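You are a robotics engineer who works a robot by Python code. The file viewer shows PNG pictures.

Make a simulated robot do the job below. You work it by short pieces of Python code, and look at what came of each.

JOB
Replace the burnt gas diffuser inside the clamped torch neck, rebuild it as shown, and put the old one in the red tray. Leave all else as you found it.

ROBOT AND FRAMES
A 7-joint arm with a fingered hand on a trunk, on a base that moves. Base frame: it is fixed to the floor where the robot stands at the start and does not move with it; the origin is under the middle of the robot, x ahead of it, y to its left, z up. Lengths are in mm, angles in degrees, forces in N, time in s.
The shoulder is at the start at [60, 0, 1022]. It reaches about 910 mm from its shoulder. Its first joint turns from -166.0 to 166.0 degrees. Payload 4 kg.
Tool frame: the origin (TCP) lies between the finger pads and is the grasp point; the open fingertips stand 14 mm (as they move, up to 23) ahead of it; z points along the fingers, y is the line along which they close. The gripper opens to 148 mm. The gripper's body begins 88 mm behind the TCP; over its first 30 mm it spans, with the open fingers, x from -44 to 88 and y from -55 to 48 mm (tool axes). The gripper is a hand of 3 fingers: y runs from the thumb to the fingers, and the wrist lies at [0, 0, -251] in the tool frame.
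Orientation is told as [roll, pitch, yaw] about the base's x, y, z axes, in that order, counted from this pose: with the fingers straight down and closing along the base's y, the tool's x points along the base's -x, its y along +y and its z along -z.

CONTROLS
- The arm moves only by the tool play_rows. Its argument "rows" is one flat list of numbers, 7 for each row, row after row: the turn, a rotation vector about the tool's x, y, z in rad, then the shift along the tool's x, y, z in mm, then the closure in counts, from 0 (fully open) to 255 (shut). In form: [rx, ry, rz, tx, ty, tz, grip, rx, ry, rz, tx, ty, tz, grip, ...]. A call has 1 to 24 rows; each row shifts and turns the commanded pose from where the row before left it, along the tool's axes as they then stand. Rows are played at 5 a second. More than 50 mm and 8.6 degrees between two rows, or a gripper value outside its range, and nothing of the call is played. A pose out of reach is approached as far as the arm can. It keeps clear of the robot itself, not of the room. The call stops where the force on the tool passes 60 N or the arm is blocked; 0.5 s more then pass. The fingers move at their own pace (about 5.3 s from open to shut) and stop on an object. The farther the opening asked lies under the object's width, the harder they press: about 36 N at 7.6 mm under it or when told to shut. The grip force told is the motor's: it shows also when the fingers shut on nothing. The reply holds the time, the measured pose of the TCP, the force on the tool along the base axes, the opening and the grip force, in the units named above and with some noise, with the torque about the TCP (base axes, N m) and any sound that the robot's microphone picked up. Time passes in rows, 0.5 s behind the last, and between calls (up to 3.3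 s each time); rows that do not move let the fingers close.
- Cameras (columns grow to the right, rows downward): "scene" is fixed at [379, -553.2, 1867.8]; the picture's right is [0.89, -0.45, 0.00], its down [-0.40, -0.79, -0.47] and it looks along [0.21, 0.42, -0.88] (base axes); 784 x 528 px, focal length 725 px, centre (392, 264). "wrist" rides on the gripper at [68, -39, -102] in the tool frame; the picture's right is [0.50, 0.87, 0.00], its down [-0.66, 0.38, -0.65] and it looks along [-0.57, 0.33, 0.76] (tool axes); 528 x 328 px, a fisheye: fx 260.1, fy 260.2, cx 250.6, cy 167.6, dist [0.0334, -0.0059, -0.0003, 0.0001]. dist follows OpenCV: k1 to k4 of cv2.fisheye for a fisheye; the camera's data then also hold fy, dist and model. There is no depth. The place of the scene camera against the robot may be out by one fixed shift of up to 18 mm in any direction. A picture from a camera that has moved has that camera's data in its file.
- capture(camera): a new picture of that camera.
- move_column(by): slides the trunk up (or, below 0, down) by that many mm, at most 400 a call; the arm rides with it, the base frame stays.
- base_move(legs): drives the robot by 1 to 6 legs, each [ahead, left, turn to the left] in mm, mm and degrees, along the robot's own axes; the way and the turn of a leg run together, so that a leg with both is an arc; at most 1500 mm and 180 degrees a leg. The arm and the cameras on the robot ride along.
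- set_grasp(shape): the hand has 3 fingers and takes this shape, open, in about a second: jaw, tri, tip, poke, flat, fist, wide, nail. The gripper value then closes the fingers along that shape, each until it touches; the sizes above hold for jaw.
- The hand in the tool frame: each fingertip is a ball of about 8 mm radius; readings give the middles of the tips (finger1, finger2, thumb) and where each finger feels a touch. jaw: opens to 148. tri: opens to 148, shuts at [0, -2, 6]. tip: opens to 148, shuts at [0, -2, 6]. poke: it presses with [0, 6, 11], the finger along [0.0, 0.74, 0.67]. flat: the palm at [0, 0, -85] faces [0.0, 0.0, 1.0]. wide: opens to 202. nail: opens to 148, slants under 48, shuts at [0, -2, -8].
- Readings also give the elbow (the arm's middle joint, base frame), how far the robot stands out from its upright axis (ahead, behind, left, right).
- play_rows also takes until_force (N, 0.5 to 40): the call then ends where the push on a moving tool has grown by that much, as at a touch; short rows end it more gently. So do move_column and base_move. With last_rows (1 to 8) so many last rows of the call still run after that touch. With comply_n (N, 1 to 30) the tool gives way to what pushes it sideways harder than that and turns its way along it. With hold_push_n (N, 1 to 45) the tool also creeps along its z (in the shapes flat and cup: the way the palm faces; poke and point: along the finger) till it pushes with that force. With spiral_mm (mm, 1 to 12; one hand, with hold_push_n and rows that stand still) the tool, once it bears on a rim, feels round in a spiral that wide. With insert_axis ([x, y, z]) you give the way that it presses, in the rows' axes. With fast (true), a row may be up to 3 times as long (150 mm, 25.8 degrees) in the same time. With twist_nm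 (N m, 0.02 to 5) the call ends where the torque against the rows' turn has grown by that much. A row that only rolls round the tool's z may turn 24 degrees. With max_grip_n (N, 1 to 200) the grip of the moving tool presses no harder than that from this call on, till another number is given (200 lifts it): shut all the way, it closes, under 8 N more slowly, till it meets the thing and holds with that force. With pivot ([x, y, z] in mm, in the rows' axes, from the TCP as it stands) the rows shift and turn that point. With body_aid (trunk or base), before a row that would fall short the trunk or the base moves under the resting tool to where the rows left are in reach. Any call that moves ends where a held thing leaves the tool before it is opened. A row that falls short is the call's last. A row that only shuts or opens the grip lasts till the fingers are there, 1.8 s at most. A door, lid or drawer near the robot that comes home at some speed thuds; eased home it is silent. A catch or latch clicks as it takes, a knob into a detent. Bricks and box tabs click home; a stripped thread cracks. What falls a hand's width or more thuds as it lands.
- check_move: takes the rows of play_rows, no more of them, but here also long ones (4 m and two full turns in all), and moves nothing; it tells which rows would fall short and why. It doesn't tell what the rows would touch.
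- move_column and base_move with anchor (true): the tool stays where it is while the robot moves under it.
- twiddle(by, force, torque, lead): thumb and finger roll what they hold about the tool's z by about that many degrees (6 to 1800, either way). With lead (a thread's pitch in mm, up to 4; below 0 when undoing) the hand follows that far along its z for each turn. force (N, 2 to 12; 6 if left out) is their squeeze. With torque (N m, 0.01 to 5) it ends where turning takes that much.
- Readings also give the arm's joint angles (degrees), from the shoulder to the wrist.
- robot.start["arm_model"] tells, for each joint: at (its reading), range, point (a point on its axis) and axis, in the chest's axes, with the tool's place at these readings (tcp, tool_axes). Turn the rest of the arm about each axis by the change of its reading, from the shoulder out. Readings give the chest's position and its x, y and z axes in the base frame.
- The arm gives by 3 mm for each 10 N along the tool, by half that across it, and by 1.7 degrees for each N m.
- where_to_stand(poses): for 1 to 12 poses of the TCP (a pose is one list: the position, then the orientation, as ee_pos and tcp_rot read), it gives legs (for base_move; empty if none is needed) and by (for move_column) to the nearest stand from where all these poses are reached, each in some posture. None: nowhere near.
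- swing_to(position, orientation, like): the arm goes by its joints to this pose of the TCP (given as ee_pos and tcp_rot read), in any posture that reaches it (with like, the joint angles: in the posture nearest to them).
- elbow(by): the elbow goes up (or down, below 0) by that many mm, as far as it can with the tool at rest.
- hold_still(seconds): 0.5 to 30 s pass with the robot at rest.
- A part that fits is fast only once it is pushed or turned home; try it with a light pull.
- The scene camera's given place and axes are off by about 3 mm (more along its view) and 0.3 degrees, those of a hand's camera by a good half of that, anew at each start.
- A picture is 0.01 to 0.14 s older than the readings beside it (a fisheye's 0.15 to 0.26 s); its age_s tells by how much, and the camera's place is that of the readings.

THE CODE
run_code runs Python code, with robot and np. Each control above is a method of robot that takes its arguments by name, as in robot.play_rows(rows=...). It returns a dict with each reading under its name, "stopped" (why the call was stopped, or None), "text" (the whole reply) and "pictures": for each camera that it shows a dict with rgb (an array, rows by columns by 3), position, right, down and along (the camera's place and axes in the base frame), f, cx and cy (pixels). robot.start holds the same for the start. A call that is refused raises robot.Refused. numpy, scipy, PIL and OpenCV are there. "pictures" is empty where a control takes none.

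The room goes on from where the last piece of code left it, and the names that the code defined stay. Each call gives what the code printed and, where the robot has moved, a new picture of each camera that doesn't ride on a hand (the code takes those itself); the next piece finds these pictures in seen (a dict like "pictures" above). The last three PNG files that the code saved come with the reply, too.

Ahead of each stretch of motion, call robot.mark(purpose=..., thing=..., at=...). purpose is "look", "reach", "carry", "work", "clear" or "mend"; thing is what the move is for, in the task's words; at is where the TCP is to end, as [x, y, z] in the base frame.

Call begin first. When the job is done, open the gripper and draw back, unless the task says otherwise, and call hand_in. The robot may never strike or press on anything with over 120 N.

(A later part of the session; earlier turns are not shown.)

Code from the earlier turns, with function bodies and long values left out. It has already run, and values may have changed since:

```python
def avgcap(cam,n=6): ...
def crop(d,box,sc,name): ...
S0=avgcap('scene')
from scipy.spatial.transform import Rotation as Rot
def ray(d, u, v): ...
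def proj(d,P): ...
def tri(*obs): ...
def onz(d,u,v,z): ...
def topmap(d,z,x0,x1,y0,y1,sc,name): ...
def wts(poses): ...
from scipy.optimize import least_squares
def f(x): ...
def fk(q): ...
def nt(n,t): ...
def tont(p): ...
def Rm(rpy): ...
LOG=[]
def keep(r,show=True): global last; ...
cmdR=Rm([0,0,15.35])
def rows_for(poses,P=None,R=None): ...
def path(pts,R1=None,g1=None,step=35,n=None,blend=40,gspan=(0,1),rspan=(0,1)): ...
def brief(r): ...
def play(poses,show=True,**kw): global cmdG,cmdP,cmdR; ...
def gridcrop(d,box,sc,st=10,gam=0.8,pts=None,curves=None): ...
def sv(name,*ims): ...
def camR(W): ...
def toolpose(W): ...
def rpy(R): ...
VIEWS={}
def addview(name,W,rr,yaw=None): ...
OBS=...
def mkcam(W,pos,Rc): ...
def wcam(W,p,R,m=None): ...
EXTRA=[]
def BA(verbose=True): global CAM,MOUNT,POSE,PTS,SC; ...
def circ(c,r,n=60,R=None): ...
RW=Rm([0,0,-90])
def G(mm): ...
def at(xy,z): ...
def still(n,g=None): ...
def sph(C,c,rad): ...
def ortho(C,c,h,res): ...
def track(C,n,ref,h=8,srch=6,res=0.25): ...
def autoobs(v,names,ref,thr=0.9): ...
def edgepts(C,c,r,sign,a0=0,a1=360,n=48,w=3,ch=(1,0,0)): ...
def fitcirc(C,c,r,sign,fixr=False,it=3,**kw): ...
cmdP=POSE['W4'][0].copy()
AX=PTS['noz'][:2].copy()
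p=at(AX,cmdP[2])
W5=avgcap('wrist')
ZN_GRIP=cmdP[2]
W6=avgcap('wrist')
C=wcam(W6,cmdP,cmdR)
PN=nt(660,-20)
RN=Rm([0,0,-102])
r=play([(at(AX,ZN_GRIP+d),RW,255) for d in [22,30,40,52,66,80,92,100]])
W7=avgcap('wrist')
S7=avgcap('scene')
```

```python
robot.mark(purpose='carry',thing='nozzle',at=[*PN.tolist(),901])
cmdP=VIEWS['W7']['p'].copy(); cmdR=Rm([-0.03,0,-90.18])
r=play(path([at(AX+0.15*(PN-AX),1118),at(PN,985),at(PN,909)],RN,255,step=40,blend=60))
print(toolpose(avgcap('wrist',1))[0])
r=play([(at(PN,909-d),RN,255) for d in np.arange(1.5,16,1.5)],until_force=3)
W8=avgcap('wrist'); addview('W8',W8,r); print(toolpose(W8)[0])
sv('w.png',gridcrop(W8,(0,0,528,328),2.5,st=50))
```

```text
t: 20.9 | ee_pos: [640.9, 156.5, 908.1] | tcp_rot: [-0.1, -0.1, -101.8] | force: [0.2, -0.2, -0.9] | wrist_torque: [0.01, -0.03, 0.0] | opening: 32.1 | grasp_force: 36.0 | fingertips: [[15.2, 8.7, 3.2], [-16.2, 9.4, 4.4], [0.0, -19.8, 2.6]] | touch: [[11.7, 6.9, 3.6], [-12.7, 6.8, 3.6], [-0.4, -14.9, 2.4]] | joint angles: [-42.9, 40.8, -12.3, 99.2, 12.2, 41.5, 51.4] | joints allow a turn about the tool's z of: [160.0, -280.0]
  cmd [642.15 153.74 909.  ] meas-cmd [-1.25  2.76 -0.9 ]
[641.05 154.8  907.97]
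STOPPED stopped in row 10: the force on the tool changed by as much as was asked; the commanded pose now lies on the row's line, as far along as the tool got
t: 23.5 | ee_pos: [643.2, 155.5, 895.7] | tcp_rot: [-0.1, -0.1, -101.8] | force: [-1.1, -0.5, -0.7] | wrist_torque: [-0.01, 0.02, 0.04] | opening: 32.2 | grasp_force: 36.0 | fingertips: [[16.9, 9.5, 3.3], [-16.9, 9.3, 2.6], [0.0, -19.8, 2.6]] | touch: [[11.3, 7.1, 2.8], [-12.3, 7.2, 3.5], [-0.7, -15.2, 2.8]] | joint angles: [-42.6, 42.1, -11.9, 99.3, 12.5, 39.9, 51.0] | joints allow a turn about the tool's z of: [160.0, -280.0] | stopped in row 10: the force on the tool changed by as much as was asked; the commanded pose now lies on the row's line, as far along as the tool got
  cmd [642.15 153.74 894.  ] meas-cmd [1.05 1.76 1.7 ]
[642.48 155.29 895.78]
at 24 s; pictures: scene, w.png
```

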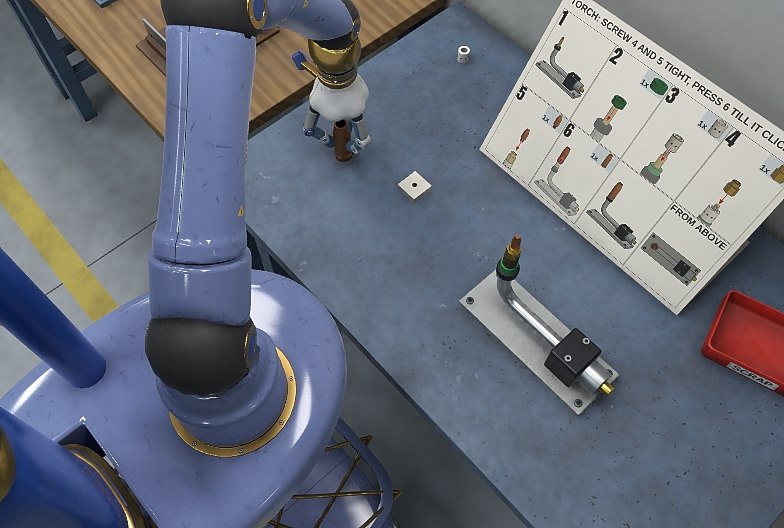

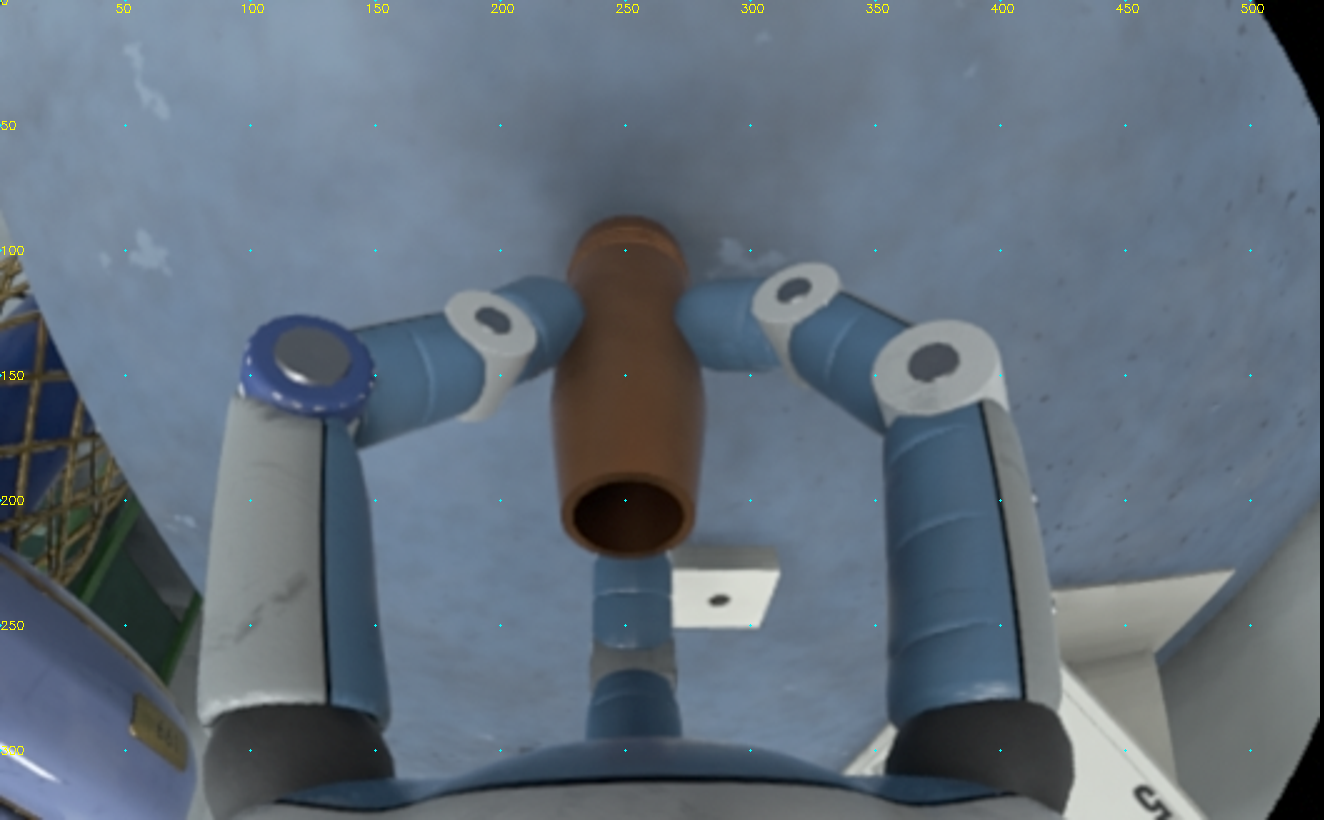

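```python
C8=wcam(W8,VIEWS['W8']['p'],VIEWS['W8']['R'])
sv('a.png',gridcrop(W8,(0,90,110,328),5),gridcrop(W8,(255,205,325,265),10))
bx=np.array([269.,-227]); 
for dc in [bx+nt(55,49),bx+nt(60,0)]:
  print('centre',dc)
  for u,v in [(0,218),(14,226),(26,234),(45,251),(65,272),(75,292),(79,315),(50,200),(38,217)]:
    o,w=ray(C8,u,v); h=np.linalg.norm(w[:2]); w2=w[:2]/h; s_=(dc-o[:2])@w2; q=o+w*s_/h
    print(u,v,'r %.0f'%((q[:2]-dc)@[-w2[1],w2[0]]),'z %.0f'%q[2],'rel',tont(q[:2]-bx))
print([tont(onz(C8,u,v,846)) for u,v in [(0,85),(30,150),(80,238)]])
S8=avgcap('scene'); SC8=dict(SC,rgb=S8['rgb'])
topmap(SC8,985,0,600,-450,150,1.5,'b.png')
sv('w.png',gridcrop(SC8,(490,225,535,290),14))
```

```text
centre [ 309.23 -165.29]
0 218 r -17 z 825 rel [45.28 62.97]
14 226 r 12 z 820 rel [62.54 39.41]
26 234 r 38 z 820 rel [80.34 20.04]
45 251 r 83 z 830 rel [115.43  -8.61]
65 272 r 131 z 850 rel [158.47 -31.94]
75 292 r 160 z 879 rel [186.32 -41.79]
79 315 r 178 z 915 rel [204.93 -46.4 ]
50 200 r 45 z 732 rel [85.3  15.31]
38 217 r 42 z 778 rel [83.1  17.38]
centre [ 326.9  -211.27]
0 218 r -60 z 816 rel [25.67 49.32]
14 226 r -29 z 811 rel [41.82 23.12]
26 234 r -2 z 809 rel [58.89  1.27]
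45 251 r 46 z 819 rel [ 93.33 -31.78]
65 272 r 97 z 840 rel [136.59 -59.91]
75 292 r 128 z 869 rel [165.02 -72.6 ]
79 315 r 147 z 908 rel [184.18 -79.01]
50 200 r 6 z 717 rel [63.7  -4.11]
38 217 r 2 z 765 rel [61.56 -1.76]
[array([452.82,   6.56]), array([456.26, -61.58]), array([ 452.28, -202.74])]
at 24 s; pictures: a.png, b.png, w.png
```

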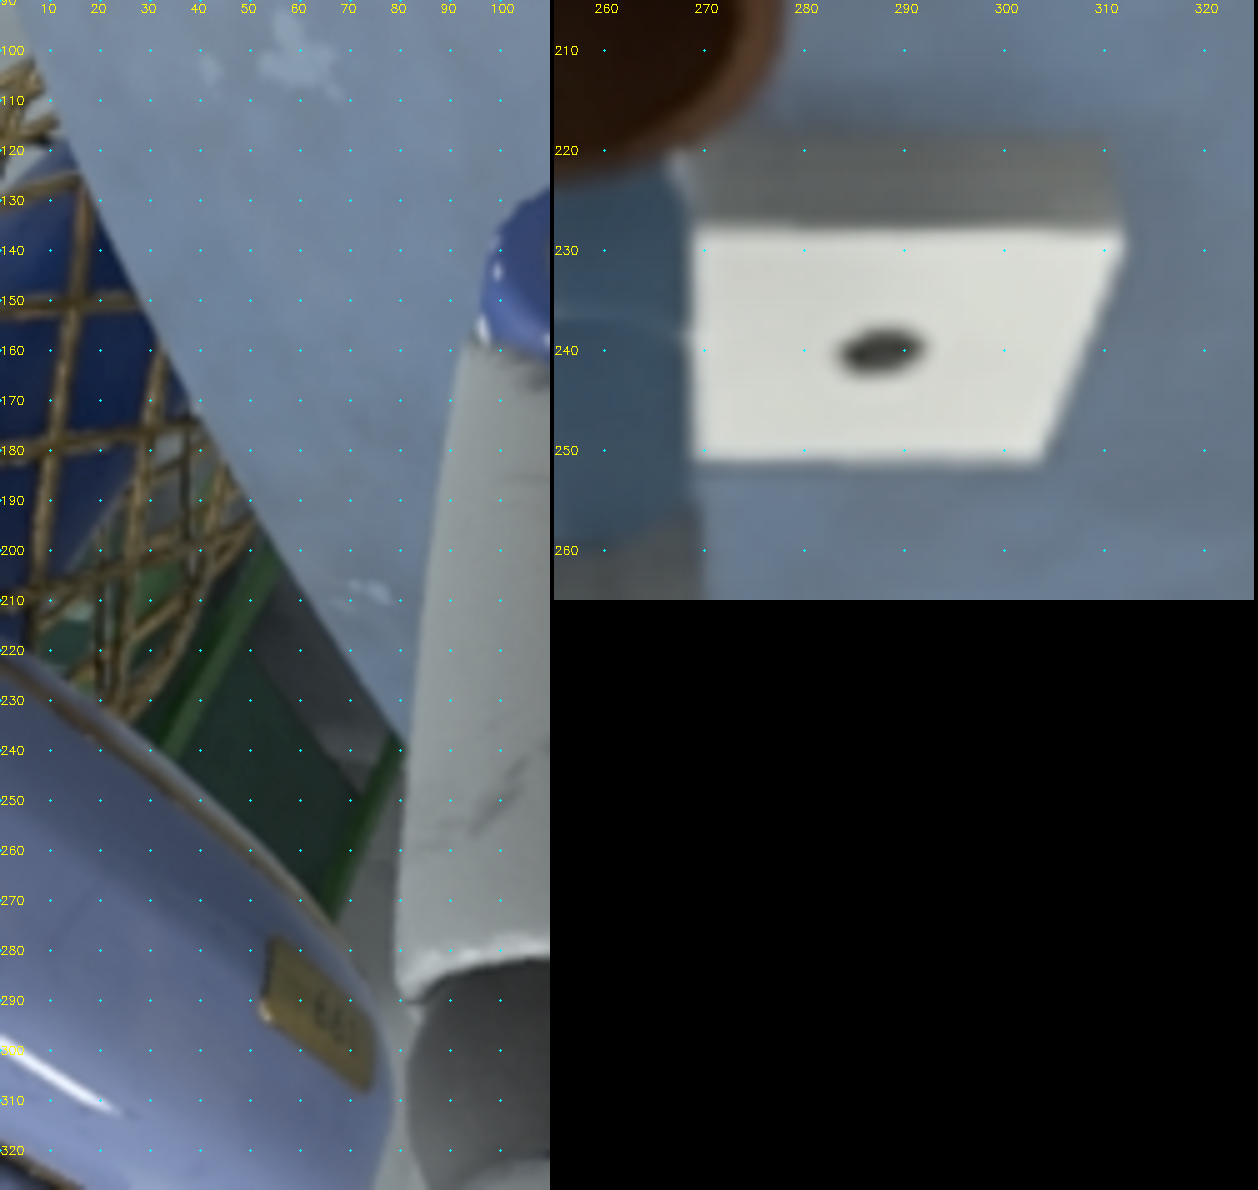

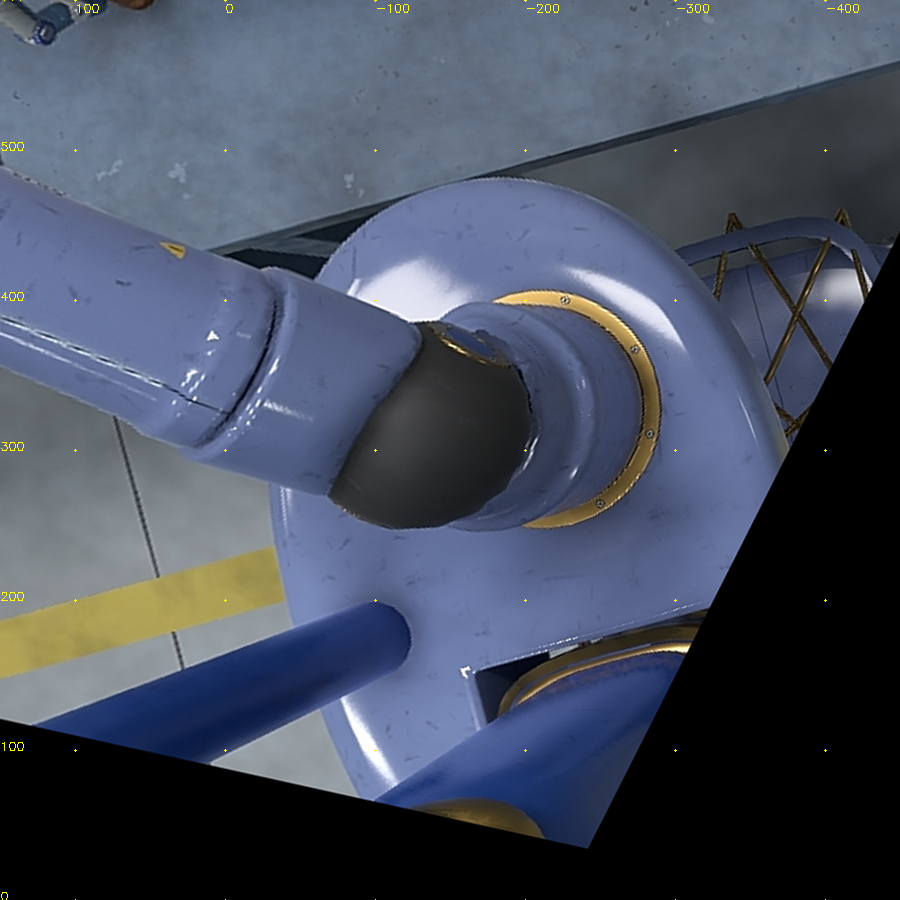

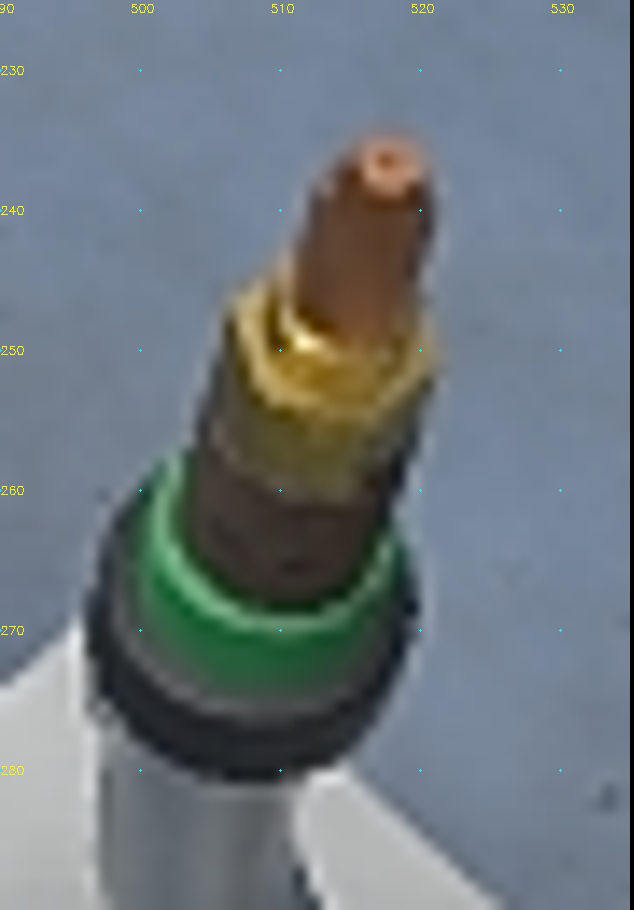

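```python
print([l['trunk travel left (down, up)'] for l in LOG])
cmdP=VIEWS['W8']['p'].copy(); PNOZ=cmdP.copy(); print(PNOZ, rpy(VIEWS['W8']['R']))
cmdR=Rm([-0.05,-0.05,-101.85])
robot.mark(purpose='clear',thing='nozzle',at=[*PNOZ[:2].tolist(),960])
r=play([(cmdP-[0,0,0.3],cmdR,G(46))]+[(cmdP-[0,0,0.3],cmdR,G(46))]*3)
W9=avgcap('wrist'); addview('W9',W9,r); print(toolpose(W9)[0])
sv('w.png',gridcrop(W9,(150,50,350,280),4,st=50))
```

```text
[[-582.0, 8.0], [-581.0, 9.0], [-581.0, 9.0], [-581.0, 9.0], [-581.0, 9.0], [-581.0, 9.0], [-581.0, 9.0], [-581.0, 9.0], [-581.0, 9.0], [-581.0, 9.0], [-582.0, 8.0]]
[642.84 155.4  895.74] [  -0.08   -0.08 -101.74]
t: 25.3 | ee_pos: [643.2, 155.8, 895.4] | tcp_rot: [-0.1, -0.1, -101.8] | force: [0.3, 0.3, 0.8] | mean force: [-0.06, -0.17, -0.46] | wrist_torque: [-0.05, 0.0, 0.03] | opening: 46.4 | grasp_force: 0.0 | fingertips: [[27.5, 15.8, 5.9], [-26.9, 15.1, 5.2], [-0.6, -30.2, 6.1]] | joint angles: [-42.5, 42.2, -11.9, 99.3, 12.5, 39.9, 51.0] | joints allow a turn about the tool's z of: [160.0, -280.0]
  cmd [642.84 155.4  895.44] meas-cmd [ 0.36  0.4  -0.04]
[642.58 155.5  895.47]
at 25 s; pictures: scene, w.png
```

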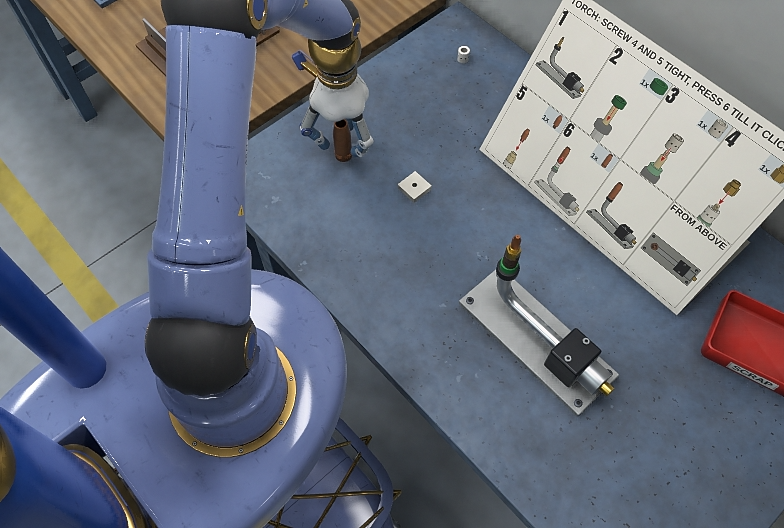

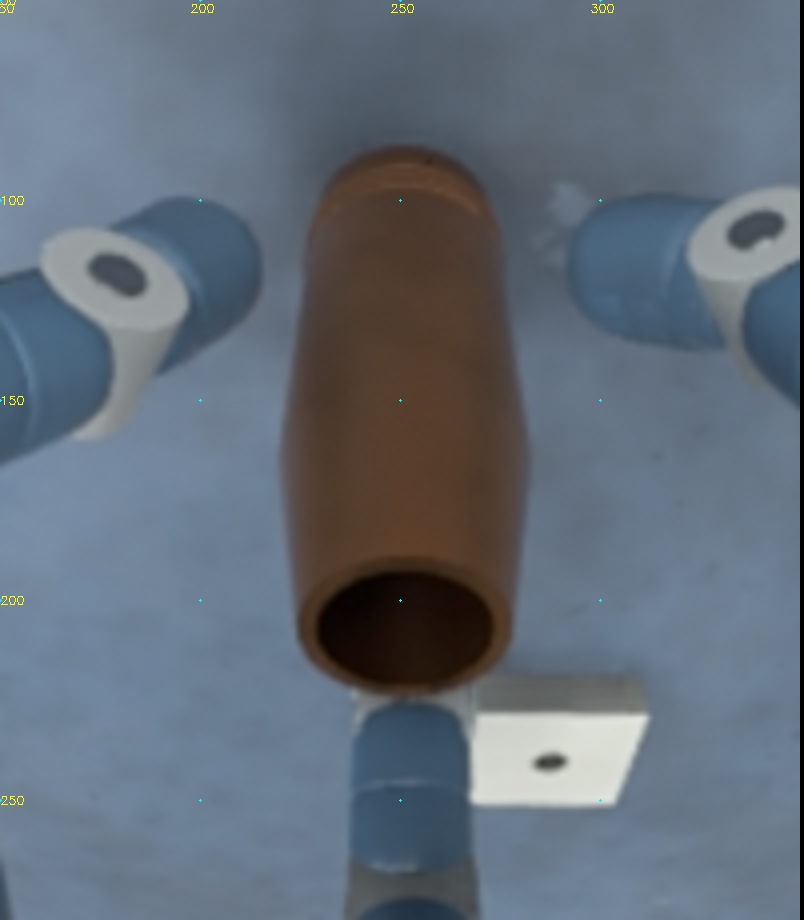

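```python
robot.mark(purpose='reach',thing='contact tip',at=[*AX.tolist(),1040])
r=play(path([at(PNOZ,990),at(AX+0.2*(PN-AX),1085),at(AX,1075)],RW,G(30),step=40,blend=35,gspan=(0.3,1)))
def look(name,yaw=None,n=6):
    W=avgcap('wrist',n); addview(name,W,last,yaw); V=VIEWS[name]; print(name,V['p'],rpy(V['R'])); return wcam(W,V['p'],V['R'])
C=look('W10',-90)
autoobs('W10',['sA','sB','cB','k1','k2'],'W3')
sv('w.png',gridcrop(C,(0,0,528,328),2.5,st=50))
sv('a.png',gridcrop(C,(215,45,290,140),10))
```

```text
t: 28.6 | ee_pos: [733.6, -208.3, 1074.5] | tcp_rot: [-0.2, 0.0, -89.9] | force: [0.8, -0.9, 0.6] | wrist_torque: [-0.01, 0.0, -0.01] | opening: 31.1 | grasp_force: 0.0 | fingertips: [[20.5, 10.9, 5.4], [-20.5, 11.6, 5.8], [0.0, -23.5, 5.6]] | joint angles: [-6.2, 14.9, -24.6, 108.0, 7.2, 58.8, -6.2] | joints allow a turn about the tool's z of: [230.0, -170.0]
  cmd [ 734.45 -205.93 1075.  ] meas-cmd [-0.85 -2.37 -0.5 ]
W10 [ 734.01 -208.28 1075.2 ] [ -0.09   0.01 -89.98]
sA [229.1  17.1] 1.0; sB [283.8  31.2] 1.0; cB [295.8  24.1] 1.0; k1 [208.6 159.9] 0.97; k2 [237.6 165.4] 0.91;
at 29 s; pictures: scene, w.png, a.png
```

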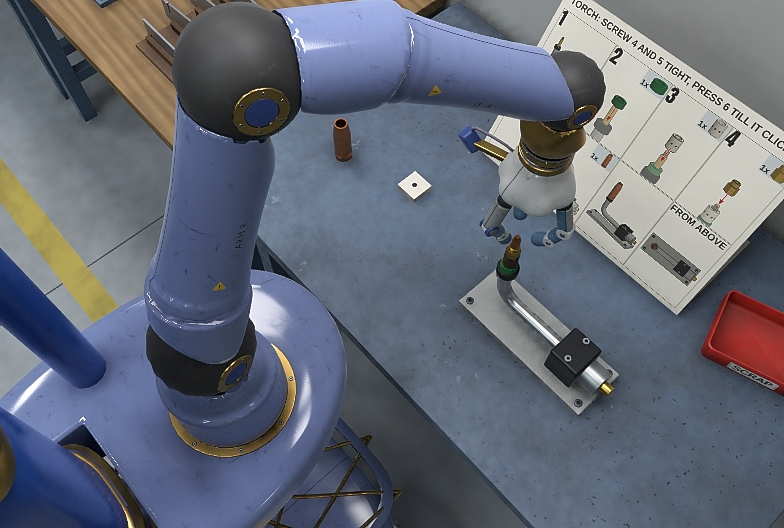

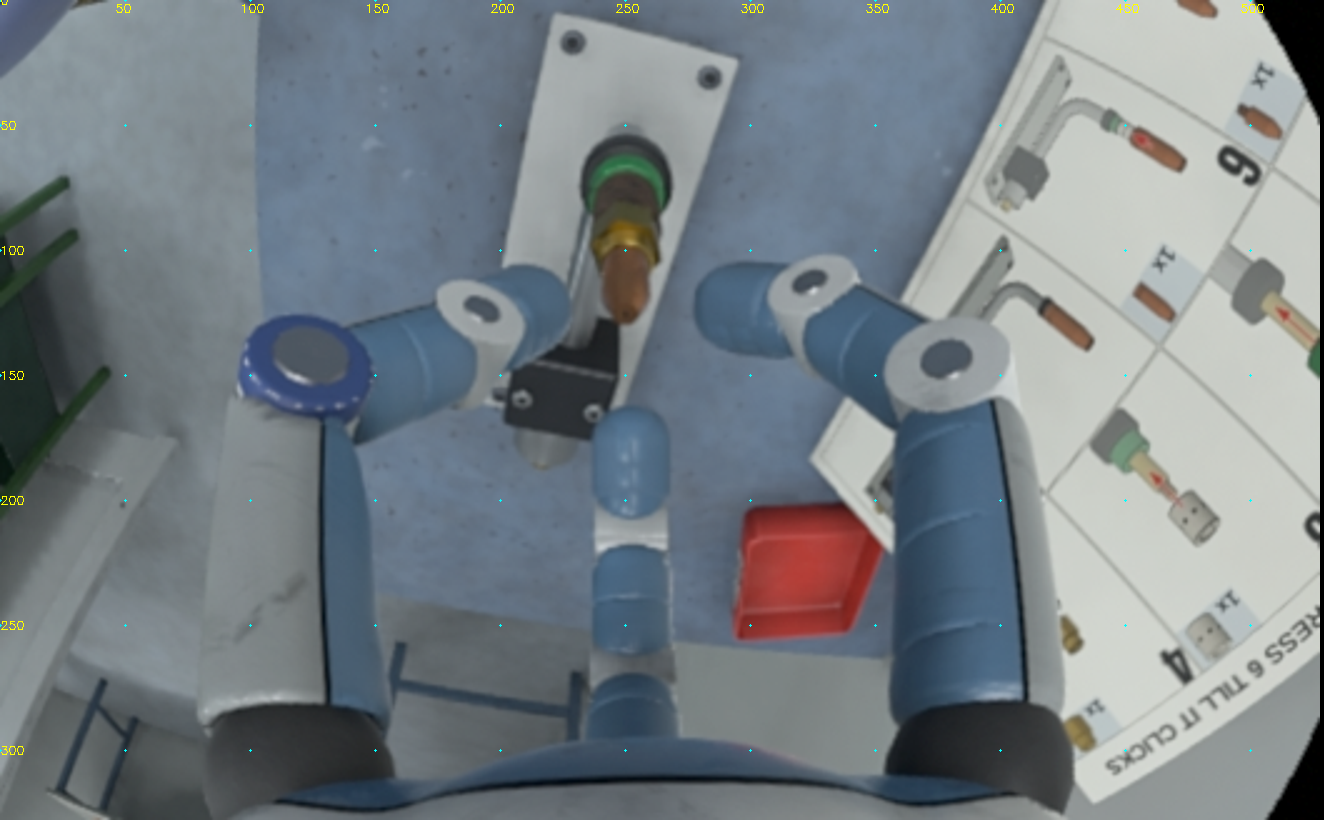

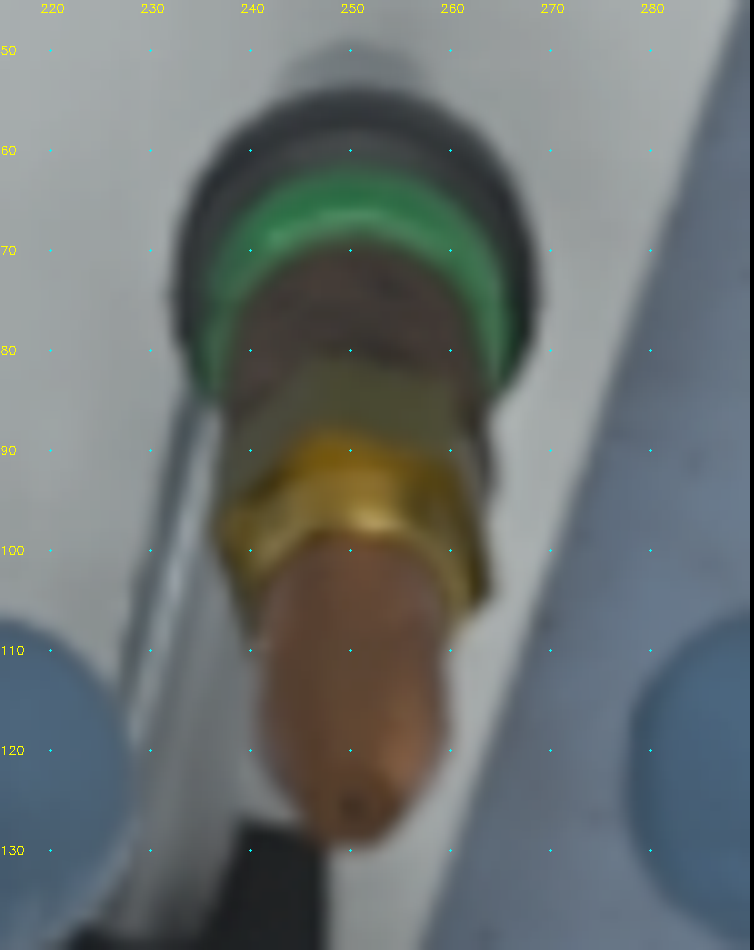

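```python
OBS['W10']['tip']=(250.3,125.4)
OBS['W8']=dict(hole=(287.7,240.2),h2=(312.4,227.9),h3=(303.8,251.3))
autoobs('W7',['sB','cB'],'W3')
for v in ['W3','W4']: OBS[v].pop('cA',None)
BA()
AX=PTS['tip'][:2].copy(); ztip=PTS['tip'][2]
def hexa(c,rc,a0): 
    a=np.radians(a0+60*np.arange(7)); return np.array(c)+np.stack([rc*np.cos(a),rc*np.sin(a),0*a],1)
def drawstack(cams,shapes): sv('a.png',*[gridcrop(C,b,sc,curves=[proj(C,s) for s in shapes]) for C,b,sc in cams])
SC8=dict(SC,rgb=S8['rgb'])
sh=[circ(at(AX,ztip+dz),r_) for dz,r_ in [(0,3.1),(-7,5.8),(-25,5.8),(-25,7.5),(-33,7.5),(-71,10),(-71,12.5),(-83,12.5),(-83,16)]]+[hexa(at(AX,ztip+dz),9.8,15) for dz in [-33,-46]]
drawstack([(CAM['W10'],(225,45,280,140),10),(SC8,(490,225,535,290),14)],sh)
print('stand bottom',[ (z,proj(CAM['W8'],at(PTS['h2'],z))) for z in [846,848,850]])
```

```text
sB [280.3  24.2] 0.99; cB [291.1  18. ] 1.0; 
mount [ 0.03 -0.5  -0.36 -0.04 -0.03  0.12] sd [0.61 0.68 2.18 0.07 0.08 0.07]
scene [ -7.31  -3.3  -11.75   0.11   0.19  -0.05]
W0 [ 0.12 -0.2   0.12  0.   -0.06 -0.05]
W1 [-0.37  0.38  0.19  0.1   0.03  0.04]
W2 [ 0.17 -0.77  0.01 -0.09  0.01 -0.04]
W3 [-0.4  -0.46  0.    0.04 -0.01  0.2 ]
W4 [ 0.16 -0.43 -0.16 -0.1  -0.04 -0.05]
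W10 [ 0.25  2.39 -0.13  0.07  0.08 -0.02]
W8 [-0.07 -0.03 -0.    0.    0.   -0.01]
W7 [ 0.07  0.66 -0.02  0.07 -0.01  0.01]
S0 rms 0.12 worst sA 0.28
W0 rms 0.34 worst cA 0.51
W1 rms 0.30 worst h2 0.74
W2 rms 0.15 worst cA 0.30
W3 rms 0.20 worst k2 0.33
W4 rms 0.18 worst cB 0.35
W10 rms 0.18 worst tip 0.28
W8 rms 0.14 worst h2 0.15
W7 rms 0.14 worst cB 0.15
cA [ 680.01 -179.83  859.03] [0.53 0.58 2.34]
cB [ 766.32 -156.05  859.03] [0.52 0.57 2.34]
cC [ 742.41 -410.85  859.05] [0.52 0.51 2.34]
cD [ 829.   -387.74  859.06] [0.59 0.57 2.34]
dtop [934.29 255.39 871.47] [1.73 2.52 3.09]
h1 [693.29  52.34 859.57] [0.67 0.71 2.23]
h2 [732.47  63.59 859.58] [0.62 0.68 2.23]
h3 [743.73  23.6  859.61] [0.6  0.67 2.23]
h4 [704.42  12.83 859.57] [0.65 0.67 2.24]
hole [718.34  38.33 859.52] [0.6  0.67 2.23]
k1 [ 752.01 -346.41  919.64] [0.44 0.44 2.28]
k2 [ 788.72 -336.27  919.63] [0.47 0.45 2.28]
noz [ 734.02 -206.43 1051.54] [0.49 0.48 2.23]
sA [ 694.8  -188.18  861.76] [0.48 0.53 2.33]
sB [ 758.37 -170.97  861.74] [0.51 0.54 2.34]
sC [ 751.76 -396.21  861.76] [0.52 0.5  2.34]
shL [854.5   59.01 850.83] [1.12 1.37 2.68]
tip [ 733.97 -206.37 1049.31] [0.49 0.48 2.23]
stand bottom [(846, array([[310.34, 216.52]])), (848, array([[310.66, 218.16]])), (850, array([[310.98, 219.81]]))]
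at 29 s; pictures: a.png
```

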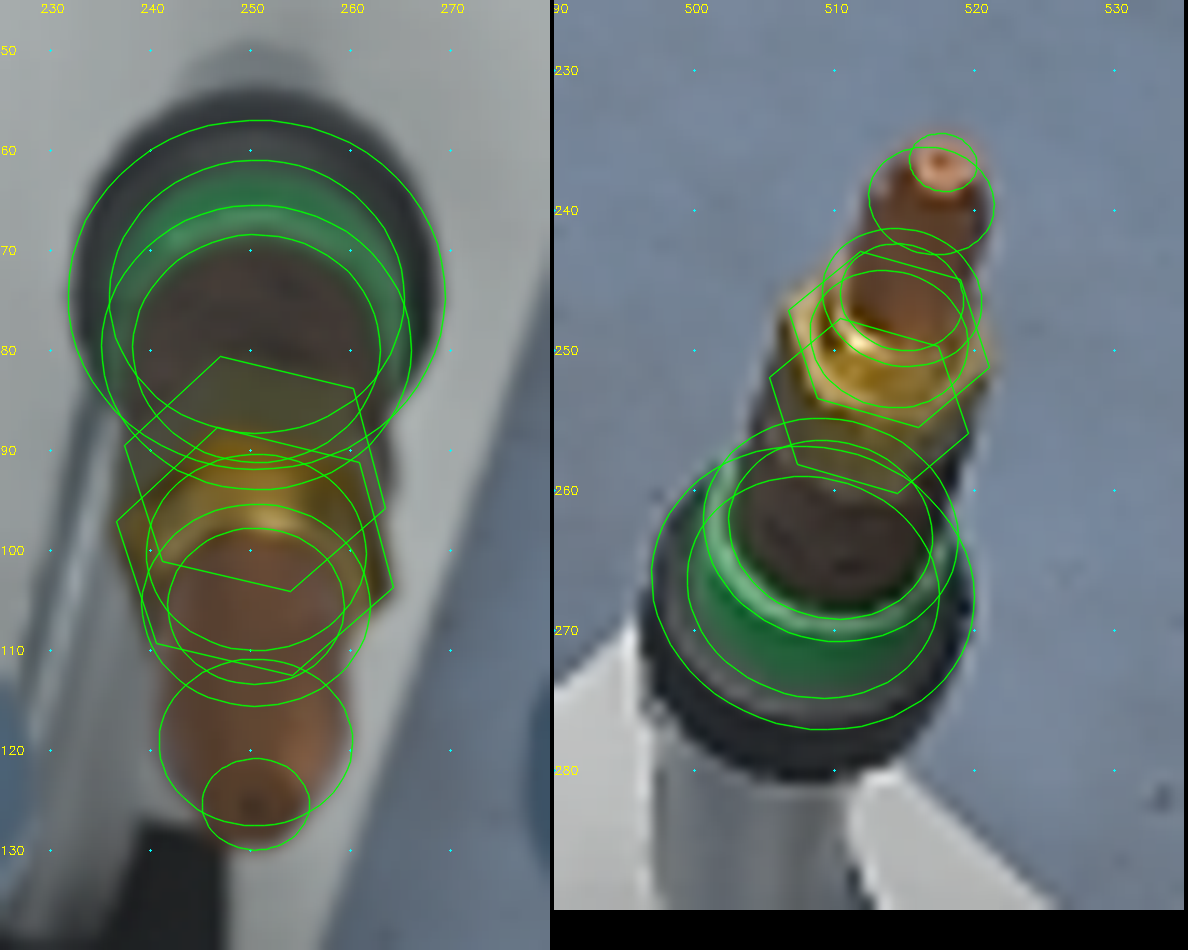

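```python
Wt=avgcap('wrist'); print(toolpose(Wt)[0],toolpose(VIEWS['W10']['W'])[0],Wt['age_s'])
Ct=wcam(Wt,*toolpose(Wt))
for n in ['sA','sB','k1']: print(n,track(Ct,n,'W3'),OBS['W10'][n])
print(track(Ct,'tip','W10',h=6),OBS['W10']['tip'])
for l in LOG[-3:]:
    q=l['joint angles']; p,R,_=fk(q); A=np.array(l['chest axes']).T; print(A@p+l['chest position'],l['ee_pos'],l['chest position'],l['robot x, y, heading'],np.degrees(np.arctan2(A[1,0],A[0,0])))
```

```text
[ 734.42 -208.26 1075.9 ] [ 734.42 -208.26 1075.9 ] 0.2
sA ((np.float64(229.099508024807), np.float64(17.066242821575912)), 0.9953567981719971) (np.float64(229.0972172994521), np.float64(17.062369595953186))
sB ((np.float64(283.8173058170043), np.float64(31.165735074591453)), 0.9955064654350281) (np.float64(283.8129298516442), np.float64(31.16603950035872))
k1 ((np.float64(208.6147575915844), np.float64(159.8701708018829)), 0.9783108830451965) (np.float64(208.6244001359524), np.float64(159.9110213345287))
((np.float64(250.32474241902466), np.float64(125.43992819747166)), 0.998989462852478) (250.3, 125.4)
[643.08 154.73 896.3 ] [643.2, 155.5, 895.7] [268.5, -225.8, 1146.4] [269.0, -227.8, 15.4] 15.307884173812552
[643.48 153.81 895.47] [643.2, 155.8, 895.4] [268.5, -225.8, 1146.4] [269.0, -227.8, 15.4] 15.307884173812552
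[ 735.11 -207.64 1075.1 ] [733.6, -208.3, 1074.5] [268.4, -225.9, 1146.4] [269.0, -227.8, 15.4] 15.307884173812552
at 29 s; pictures: none, as the robot has not moved
```

```python
def locate(name,names,ref='W10',extra=None,thr=0.88,show=True):
    """tool pose from fixed landmarks in this wrist picture"""
    V=VIEWS[name];C=wcam(V['W'],V['p'],V['R']);o={}
    for n in names:
        uv,q=track(C,n,ref if n in OBS[ref] else 'W3',h=5.5 if n[0] in 'kt' else 8)
        if q>thr:o[n]=uv
    if extra:o.update(extra)
    def pose(d): return V['p']+d[:3],Rot.from_rotvec(np.radians(d[3:])).as_matrix()@V['R']
    f=least_squares(lambda d:np.r_[d/[.6,.6,.5,.06,.06,.06],((proj(wcam(V['W'],*pose(d)),[PTS[n] for n in o])-np.array(list(o.values())))/.2).ravel()],np.zeros(6))
    p,R=pose(f.x)
    if show: print(' vis',list(o),'pose',p,rpy(R),'d',f.x,'rms px %.2f'%(0.2*np.sqrt(np.mean(f.fun[6:]**2))))
    V['vp'],V['vR'],V['obs']=p,R,o
    return wcam(V['W'],p,R),p,R
brief(keep(robot.hold_still(seconds=0.5),False))
C=look('W11',-90); C,p,R=locate('W11',['sA','sB','cB','k1','k2','tip'])
```

```text
t: 29.1 | ee_pos: [734.1, -207.9, 1074.0] | tcp_rot: [-0.2, 0.0, -89.9] | force: [0.5, -0.1, -0.1] | mean force: [-0.27, -0.1, -0.03] | wrist_torque: [0.03, -0.03, 0.0] | opening: 31.1 | grasp_force: 0.0 | fingertips: [[20.5, 10.9, 5.4], [-20.5, 11.6, 5.8], [0.0, -23.5, 5.6]] | joint angles: [-6.3, 15.0, -24.6, 108.0, 7.2, 58.7, -6.1]
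W11 [ 734.66 -207.15 1074.03] [ -0.1   -0.01 -89.95]
 vis ['sA', 'sB', 'cB', 'k1', 'k2', 'tip'] pose [ 734.78 -206.96 1074.48] [ -0.16  -0.03 -90.  ] d [ 0.12  0.19  0.45 -0.03  0.06 -0.04] rms px 0.12
at 29 s; pictures: scene
```

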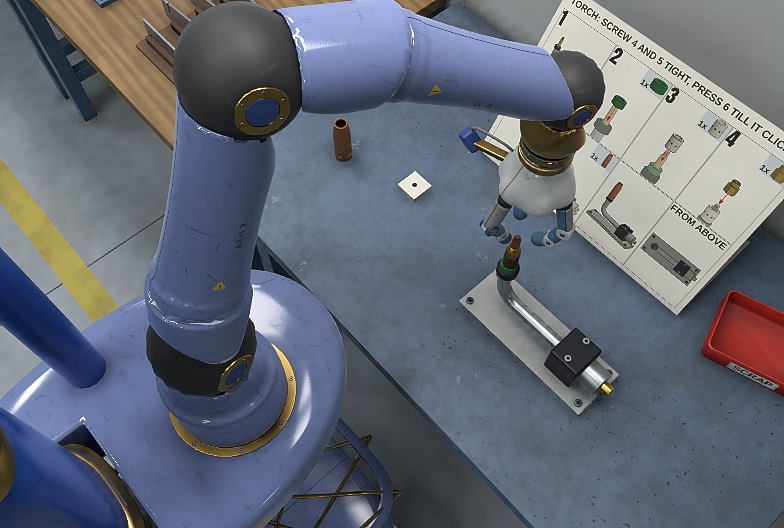

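```python
import inspect
SIG={'W1':1.5,'W2':3,'W3':3,'W4':2,'W7':3,'W10':6,'W8':2}
def BA(verbose=True,only=None):
    global MOUNT,PTS,CAM,POSE,SC
    names=sorted({k for o in OBS.values() for k in o}); names=[n for n in names if sum(n in o for o in OBS.values())>1]; vs=[v for v in OBS if v!='S0']
    raw={v:VIEWS[v]['W'] for v in vs}; raw['S0']=S0; sg=np.array([SIG.get(v,1) for v in vs])[:,None]
    P0=np.array([tri(*[(raw[v],*OBS[v][n]) for v in OBS if n in OBS[v]])[0] for n in names])
    def unpack(x):
        m=x[:6];s=x[6:12];dv=x[12:12+6*len(vs)].reshape(-1,6);P=dict(zip(names,x[12+6*len(vs):].reshape(-1,3)))
        C={'S0':mkcam(S0,S0['position']+s[:3],camR(S0)@Rot.from_rotvec(np.radians(s[3:])).as_matrix())};T={}
        for v,d in zip(vs,dv):
            V=VIEWS[v];T[v]=(V['p']+d[:3],Rot.from_rotvec(np.radians(d[3:])).as_matrix()@V['R']);C[v]=wcam(V['W'],*T[v],m)
        return m,s,dv,P,C,T
    def f(x):
        m,s,dv,P,C,T=unpack(x)
        r=[m/[1.8,1.8,2.2,.2,.2,.2],s/[10,10,10,.3,.3,.3],(dv[:,:3]/.35/sg).ravel(),(dv[:,3:]/.06/np.sqrt(sg)).ravel()]
        for v in OBS:
            ns=[n for n in OBS[v] if n in P]; r.append(((proj(C[v],[P[n] for n in ns])-np.array([OBS[v][n] for n in ns]))/0.2).ravel())
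        for e in EXTRA: r.append(np.ravel(e(m,P,C,T)))
        return np.concatenate(r)
    x0=np.r_[np.zeros(12+6*len(vs)),P0.ravel()]; res=least_squares(f,x0,loss='soft_l1',f_scale=2)
    MOUNT,s,dv,PTS,CAM,POSE=unpack(res.x); SC=CAM['S0']; sd=np.sqrt(np.diag(np.linalg.inv(res.jac.T@res.jac)))
    if verbose:
        print('mount',MOUNT,'sd',sd[:6]);print('scene',s)
        for v,d in zip(vs,dv):
            e={n:np.linalg.norm(proj(CAM[v],PTS[n])[0]-OBS[v][n]) for n in OBS[v] if n in PTS};k=max(e,key=e.get); print(v,d,'worst %s %.2f'%(k,e[k]))
        for i,n in enumerate(names):
            if only is None or n in only: print(n,PTS[n],sd[12+6*len(vs)+3*i:][:3])
OBS['W11']=dict(VIEWS['W11']['obs'])
autoobs('W5',['sA','sB','cB','k1'],'W4'); C=wcam(W5,VIEWS['W5']['p'],VIEWS['W5']['R']); c=fitcirc(C,PTS['tip'],3.15,-1,w=2)[0]; OBS['W5']['tip']=tuple(proj(C,c)[0]); print(OBS['W5']['tip'])
autoobs('W9',['hole','h2','h3'],'W8')
BA(only=['tip','noz','hole','dtop'])
AX=PTS['tip'][:2].copy(); ztip=PTS['tip'][2]
print('tip in tool at the nozzle grip',POSE['W5'][1].T@(PTS['tip']-POSE['W5'][0]))
cmdP=POSE['W11'][0].copy(); cmdR=Rm([-0.12,0,-89.97])
r=play(path([at(AX,1058),at(AX,ztip-13.5+6)],RW,G(19),n=7)+still(2))
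C=look('W12',-90); C,p,R=locate('W12',['sA','sB','cB','k1'],ref='W11')
c,r_,e,E=fitcirc(C,PTS['tip'],3.1,0,w=2,fixr=True); print(c,e,'tip - hand',c[:2]-p[:2],AX-p[:2])
sh=[circ(at(AX,ztip+dz),r_) for dz,r_ in [(0,3.1),(-7,5.8),(-25,5.8),(-25,7.5),(-33,7.5),(-71,10),(-71,12.5),(-83,12.5),(-83,16)]]+[hexa(at(AX,ztip+dz),9.8,15) for dz in [-33,-46]]
sv('a.png',gridcrop(C,(200,60,305,200),7),gridcrop(C,(200,60,305,200),7,curves=[proj(C,s) for s in sh]))
```

```text
sA [224.7  24.6] 1.0; sB [290.6  41.3] 1.0; cB [305.   32.9] 1.0; k1 [203. 192.] 0.96; 
(np.float64(251.68916006874014), np.float64(202.29745009804122))
hole [287.6 240.6] 1.0; h2 [312.4 228.3] 1.0; h3 [303.8 251.6] 1.0; 
mount [ 0.12  0.32 -0.48 -0.04 -0.1   0.14] sd [0.75 0.72 2.19 0.07 0.08 0.07]
scene [ -6.69  -2.13 -11.58   0.06   0.22  -0.02]
W0 [ 0.11 -0.2   0.11  0.   -0.05 -0.05] worst cB 0.48
W1 [-0.44  0.46  0.41  0.06  0.01  0.03] worst h2 0.74
W2 [ 0.64 -1.11 -0.29 -0.07  0.07 -0.01] worst cA 0.27
W3 [-0.39 -0.69 -0.42  0.12 -0.02  0.35] worst k2 0.26
W4 [ 0.19 -0.52 -0.37 -0.05 -0.04 -0.04] worst cB 0.21
W10 [ 0.49  2.31 -0.48  0.14  0.14 -0.  ] worst sB 0.14
W8 [ 0.03  0.04  0.05  0.01  0.   -0.  ] worst h2 0.12
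W7 [ 0.11  1.15 -0.07  0.04 -0.    0.01] worst sB 0.06
W11 [ 0.17  0.15  0.17  0.02  0.06 -0.01] worst sA 0.17
W5 [-0.18 -0.01 -0.28 -0.02 -0.04 -0.01] worst sB 0.12
W9 [-0.01 -0.02  0.01  0.   -0.   -0.  ] worst h2 0.07
dtop [935.2  255.11 871.06] [1.67 2.4  2.98]
hole [719.04  38.08 859.59] [0.63 0.78 2.23]
noz [ 734.61 -206.35 1051.66] [0.57 0.58 2.23]
tip [ 734.58 -206.28 1049.46] [0.57 0.59 2.23]
tip in tool at the nozzle grip [  0.     0.61 -33.24]
t: 31.1 | ee_pos: [734.1, -208.1, 1074.3] | tcp_rot: [0.1, -0.1, -90.1] | force: [-0.3, -0.1, -0.2] | wrist_torque: [0.02, 0.01, 0.01] | opening: 28.9 | grasp_force: 0.0 | fingertips: [[19.4, 11.7, 7.1], [-20.5, 12.6, 6.0], [0.0, -23.5, 5.6]] | joint angles: [-6.0, 14.8, -24.3, 108.2, 7.0, 58.5, -6.0] | joints allow a turn about the tool's z of: [230.0, -170.0]
  cmd [ 734.83 -207.   1074.2 ] meas-cmd [-0.73 -1.1   0.1 ]
W12 [ 734.86 -207.74 1074.94] [  0.01  -0.04 -90.01]
 vis ['sA', 'sB', 'cB', 'k1'] pose [ 733.82 -207.01 1074.53] [ -0.04  -0.01 -89.99] d [-1.03  0.73 -0.41  0.03  0.05  0.03] rms px 0.07
[ 734.6  -206.45 1049.46] 0.23713841439113725 tip - hand [0.78 0.56] [0.76 0.73]
at 31 s; pictures: scene, a.png
```

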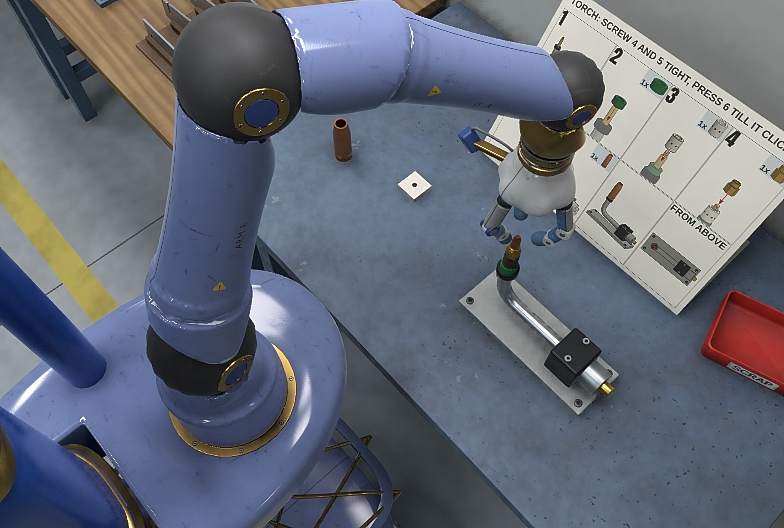

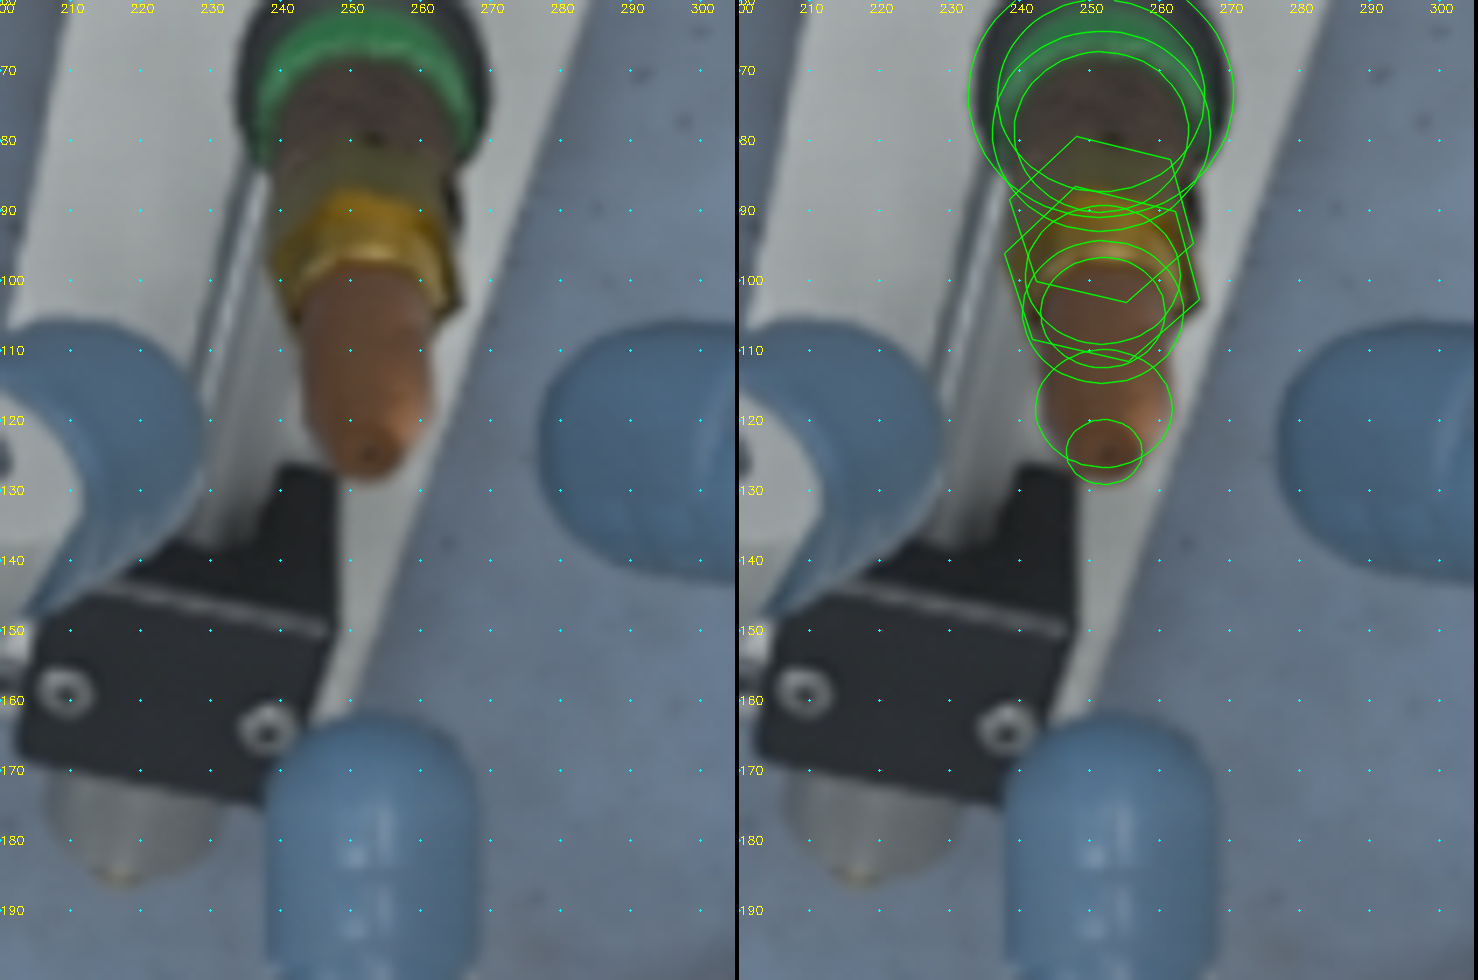

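```python
def settle(ps,n=2,g=None): return ps+[(ps[-1][0],ps[-1][1],ps[-1][2] if g is None else g)]*n
cmdP=np.array([734.1,-207.2,1074.5]); cmdR=Rm([-0.04,0,-90])
robot.mark(purpose='mend',thing='contact tip',at=[*AX.tolist(),1042])
r=play(settle(path([at(AX,1058),at(AX,ztip-14+6)],RW,G(19),n=7)))
C=look('W12',-90); C,p,R=locate('W12',['sA','sB','cB','k1'],ref='W11')
c,r_,e,E=fitcirc(C,PTS['tip'],3.1,0,w=2,fixr=True); print(c,e,'tip - hand',c[:2]-p[:2],AX-p[:2])
sv('a.png',gridcrop(C,(200,60,305,200),7),gridcrop(C,(200,60,305,200),7,curves=[proj(C,s) for s in sh]))
```

```text
t: 33.4 | ee_pos: [735.1, -206.2, 1040.5] | tcp_rot: [0.0, -0.1, -90.1] | force: [0.6, -0.7, 0.3] | mean force: [0.06, 0.04, 0.27] | wrist_torque: [0.01, -0.01, 0.01] | opening: 19.4 | grasp_force: 0.1 | fingertips: [[15.7, 9.1, 6.0], [-16.4, 9.4, 5.9], [0.3, -17.6, 6.1]] | joint angles: [-5.3, 17.7, -23.5, 110.9, 8.7, 53.2, -7.2] | joints allow a turn about the tool's z of: [230.0, -180.0]
  cmd [ 734.58 -206.28 1041.46] meas-cmd [ 0.52  0.08 -0.96]
W12 [ 735.23 -205.89 1040.61] [ -0.03  -0.04 -90.03]
 vis ['sA', 'sB', 'cB', 'k1'] pose [ 735.07 -205.76 1040.79] [ -0.04  -0.04 -89.99] d [-0.16  0.13  0.18 -0.01  0.02  0.04] rms px 0.10
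[ 734.57 -206.53 1049.46] 0.38851306829634624 tip - hand [-0.5  -0.77] [-0.48 -0.52]
at 33 s; pictures: scene, a.png
```

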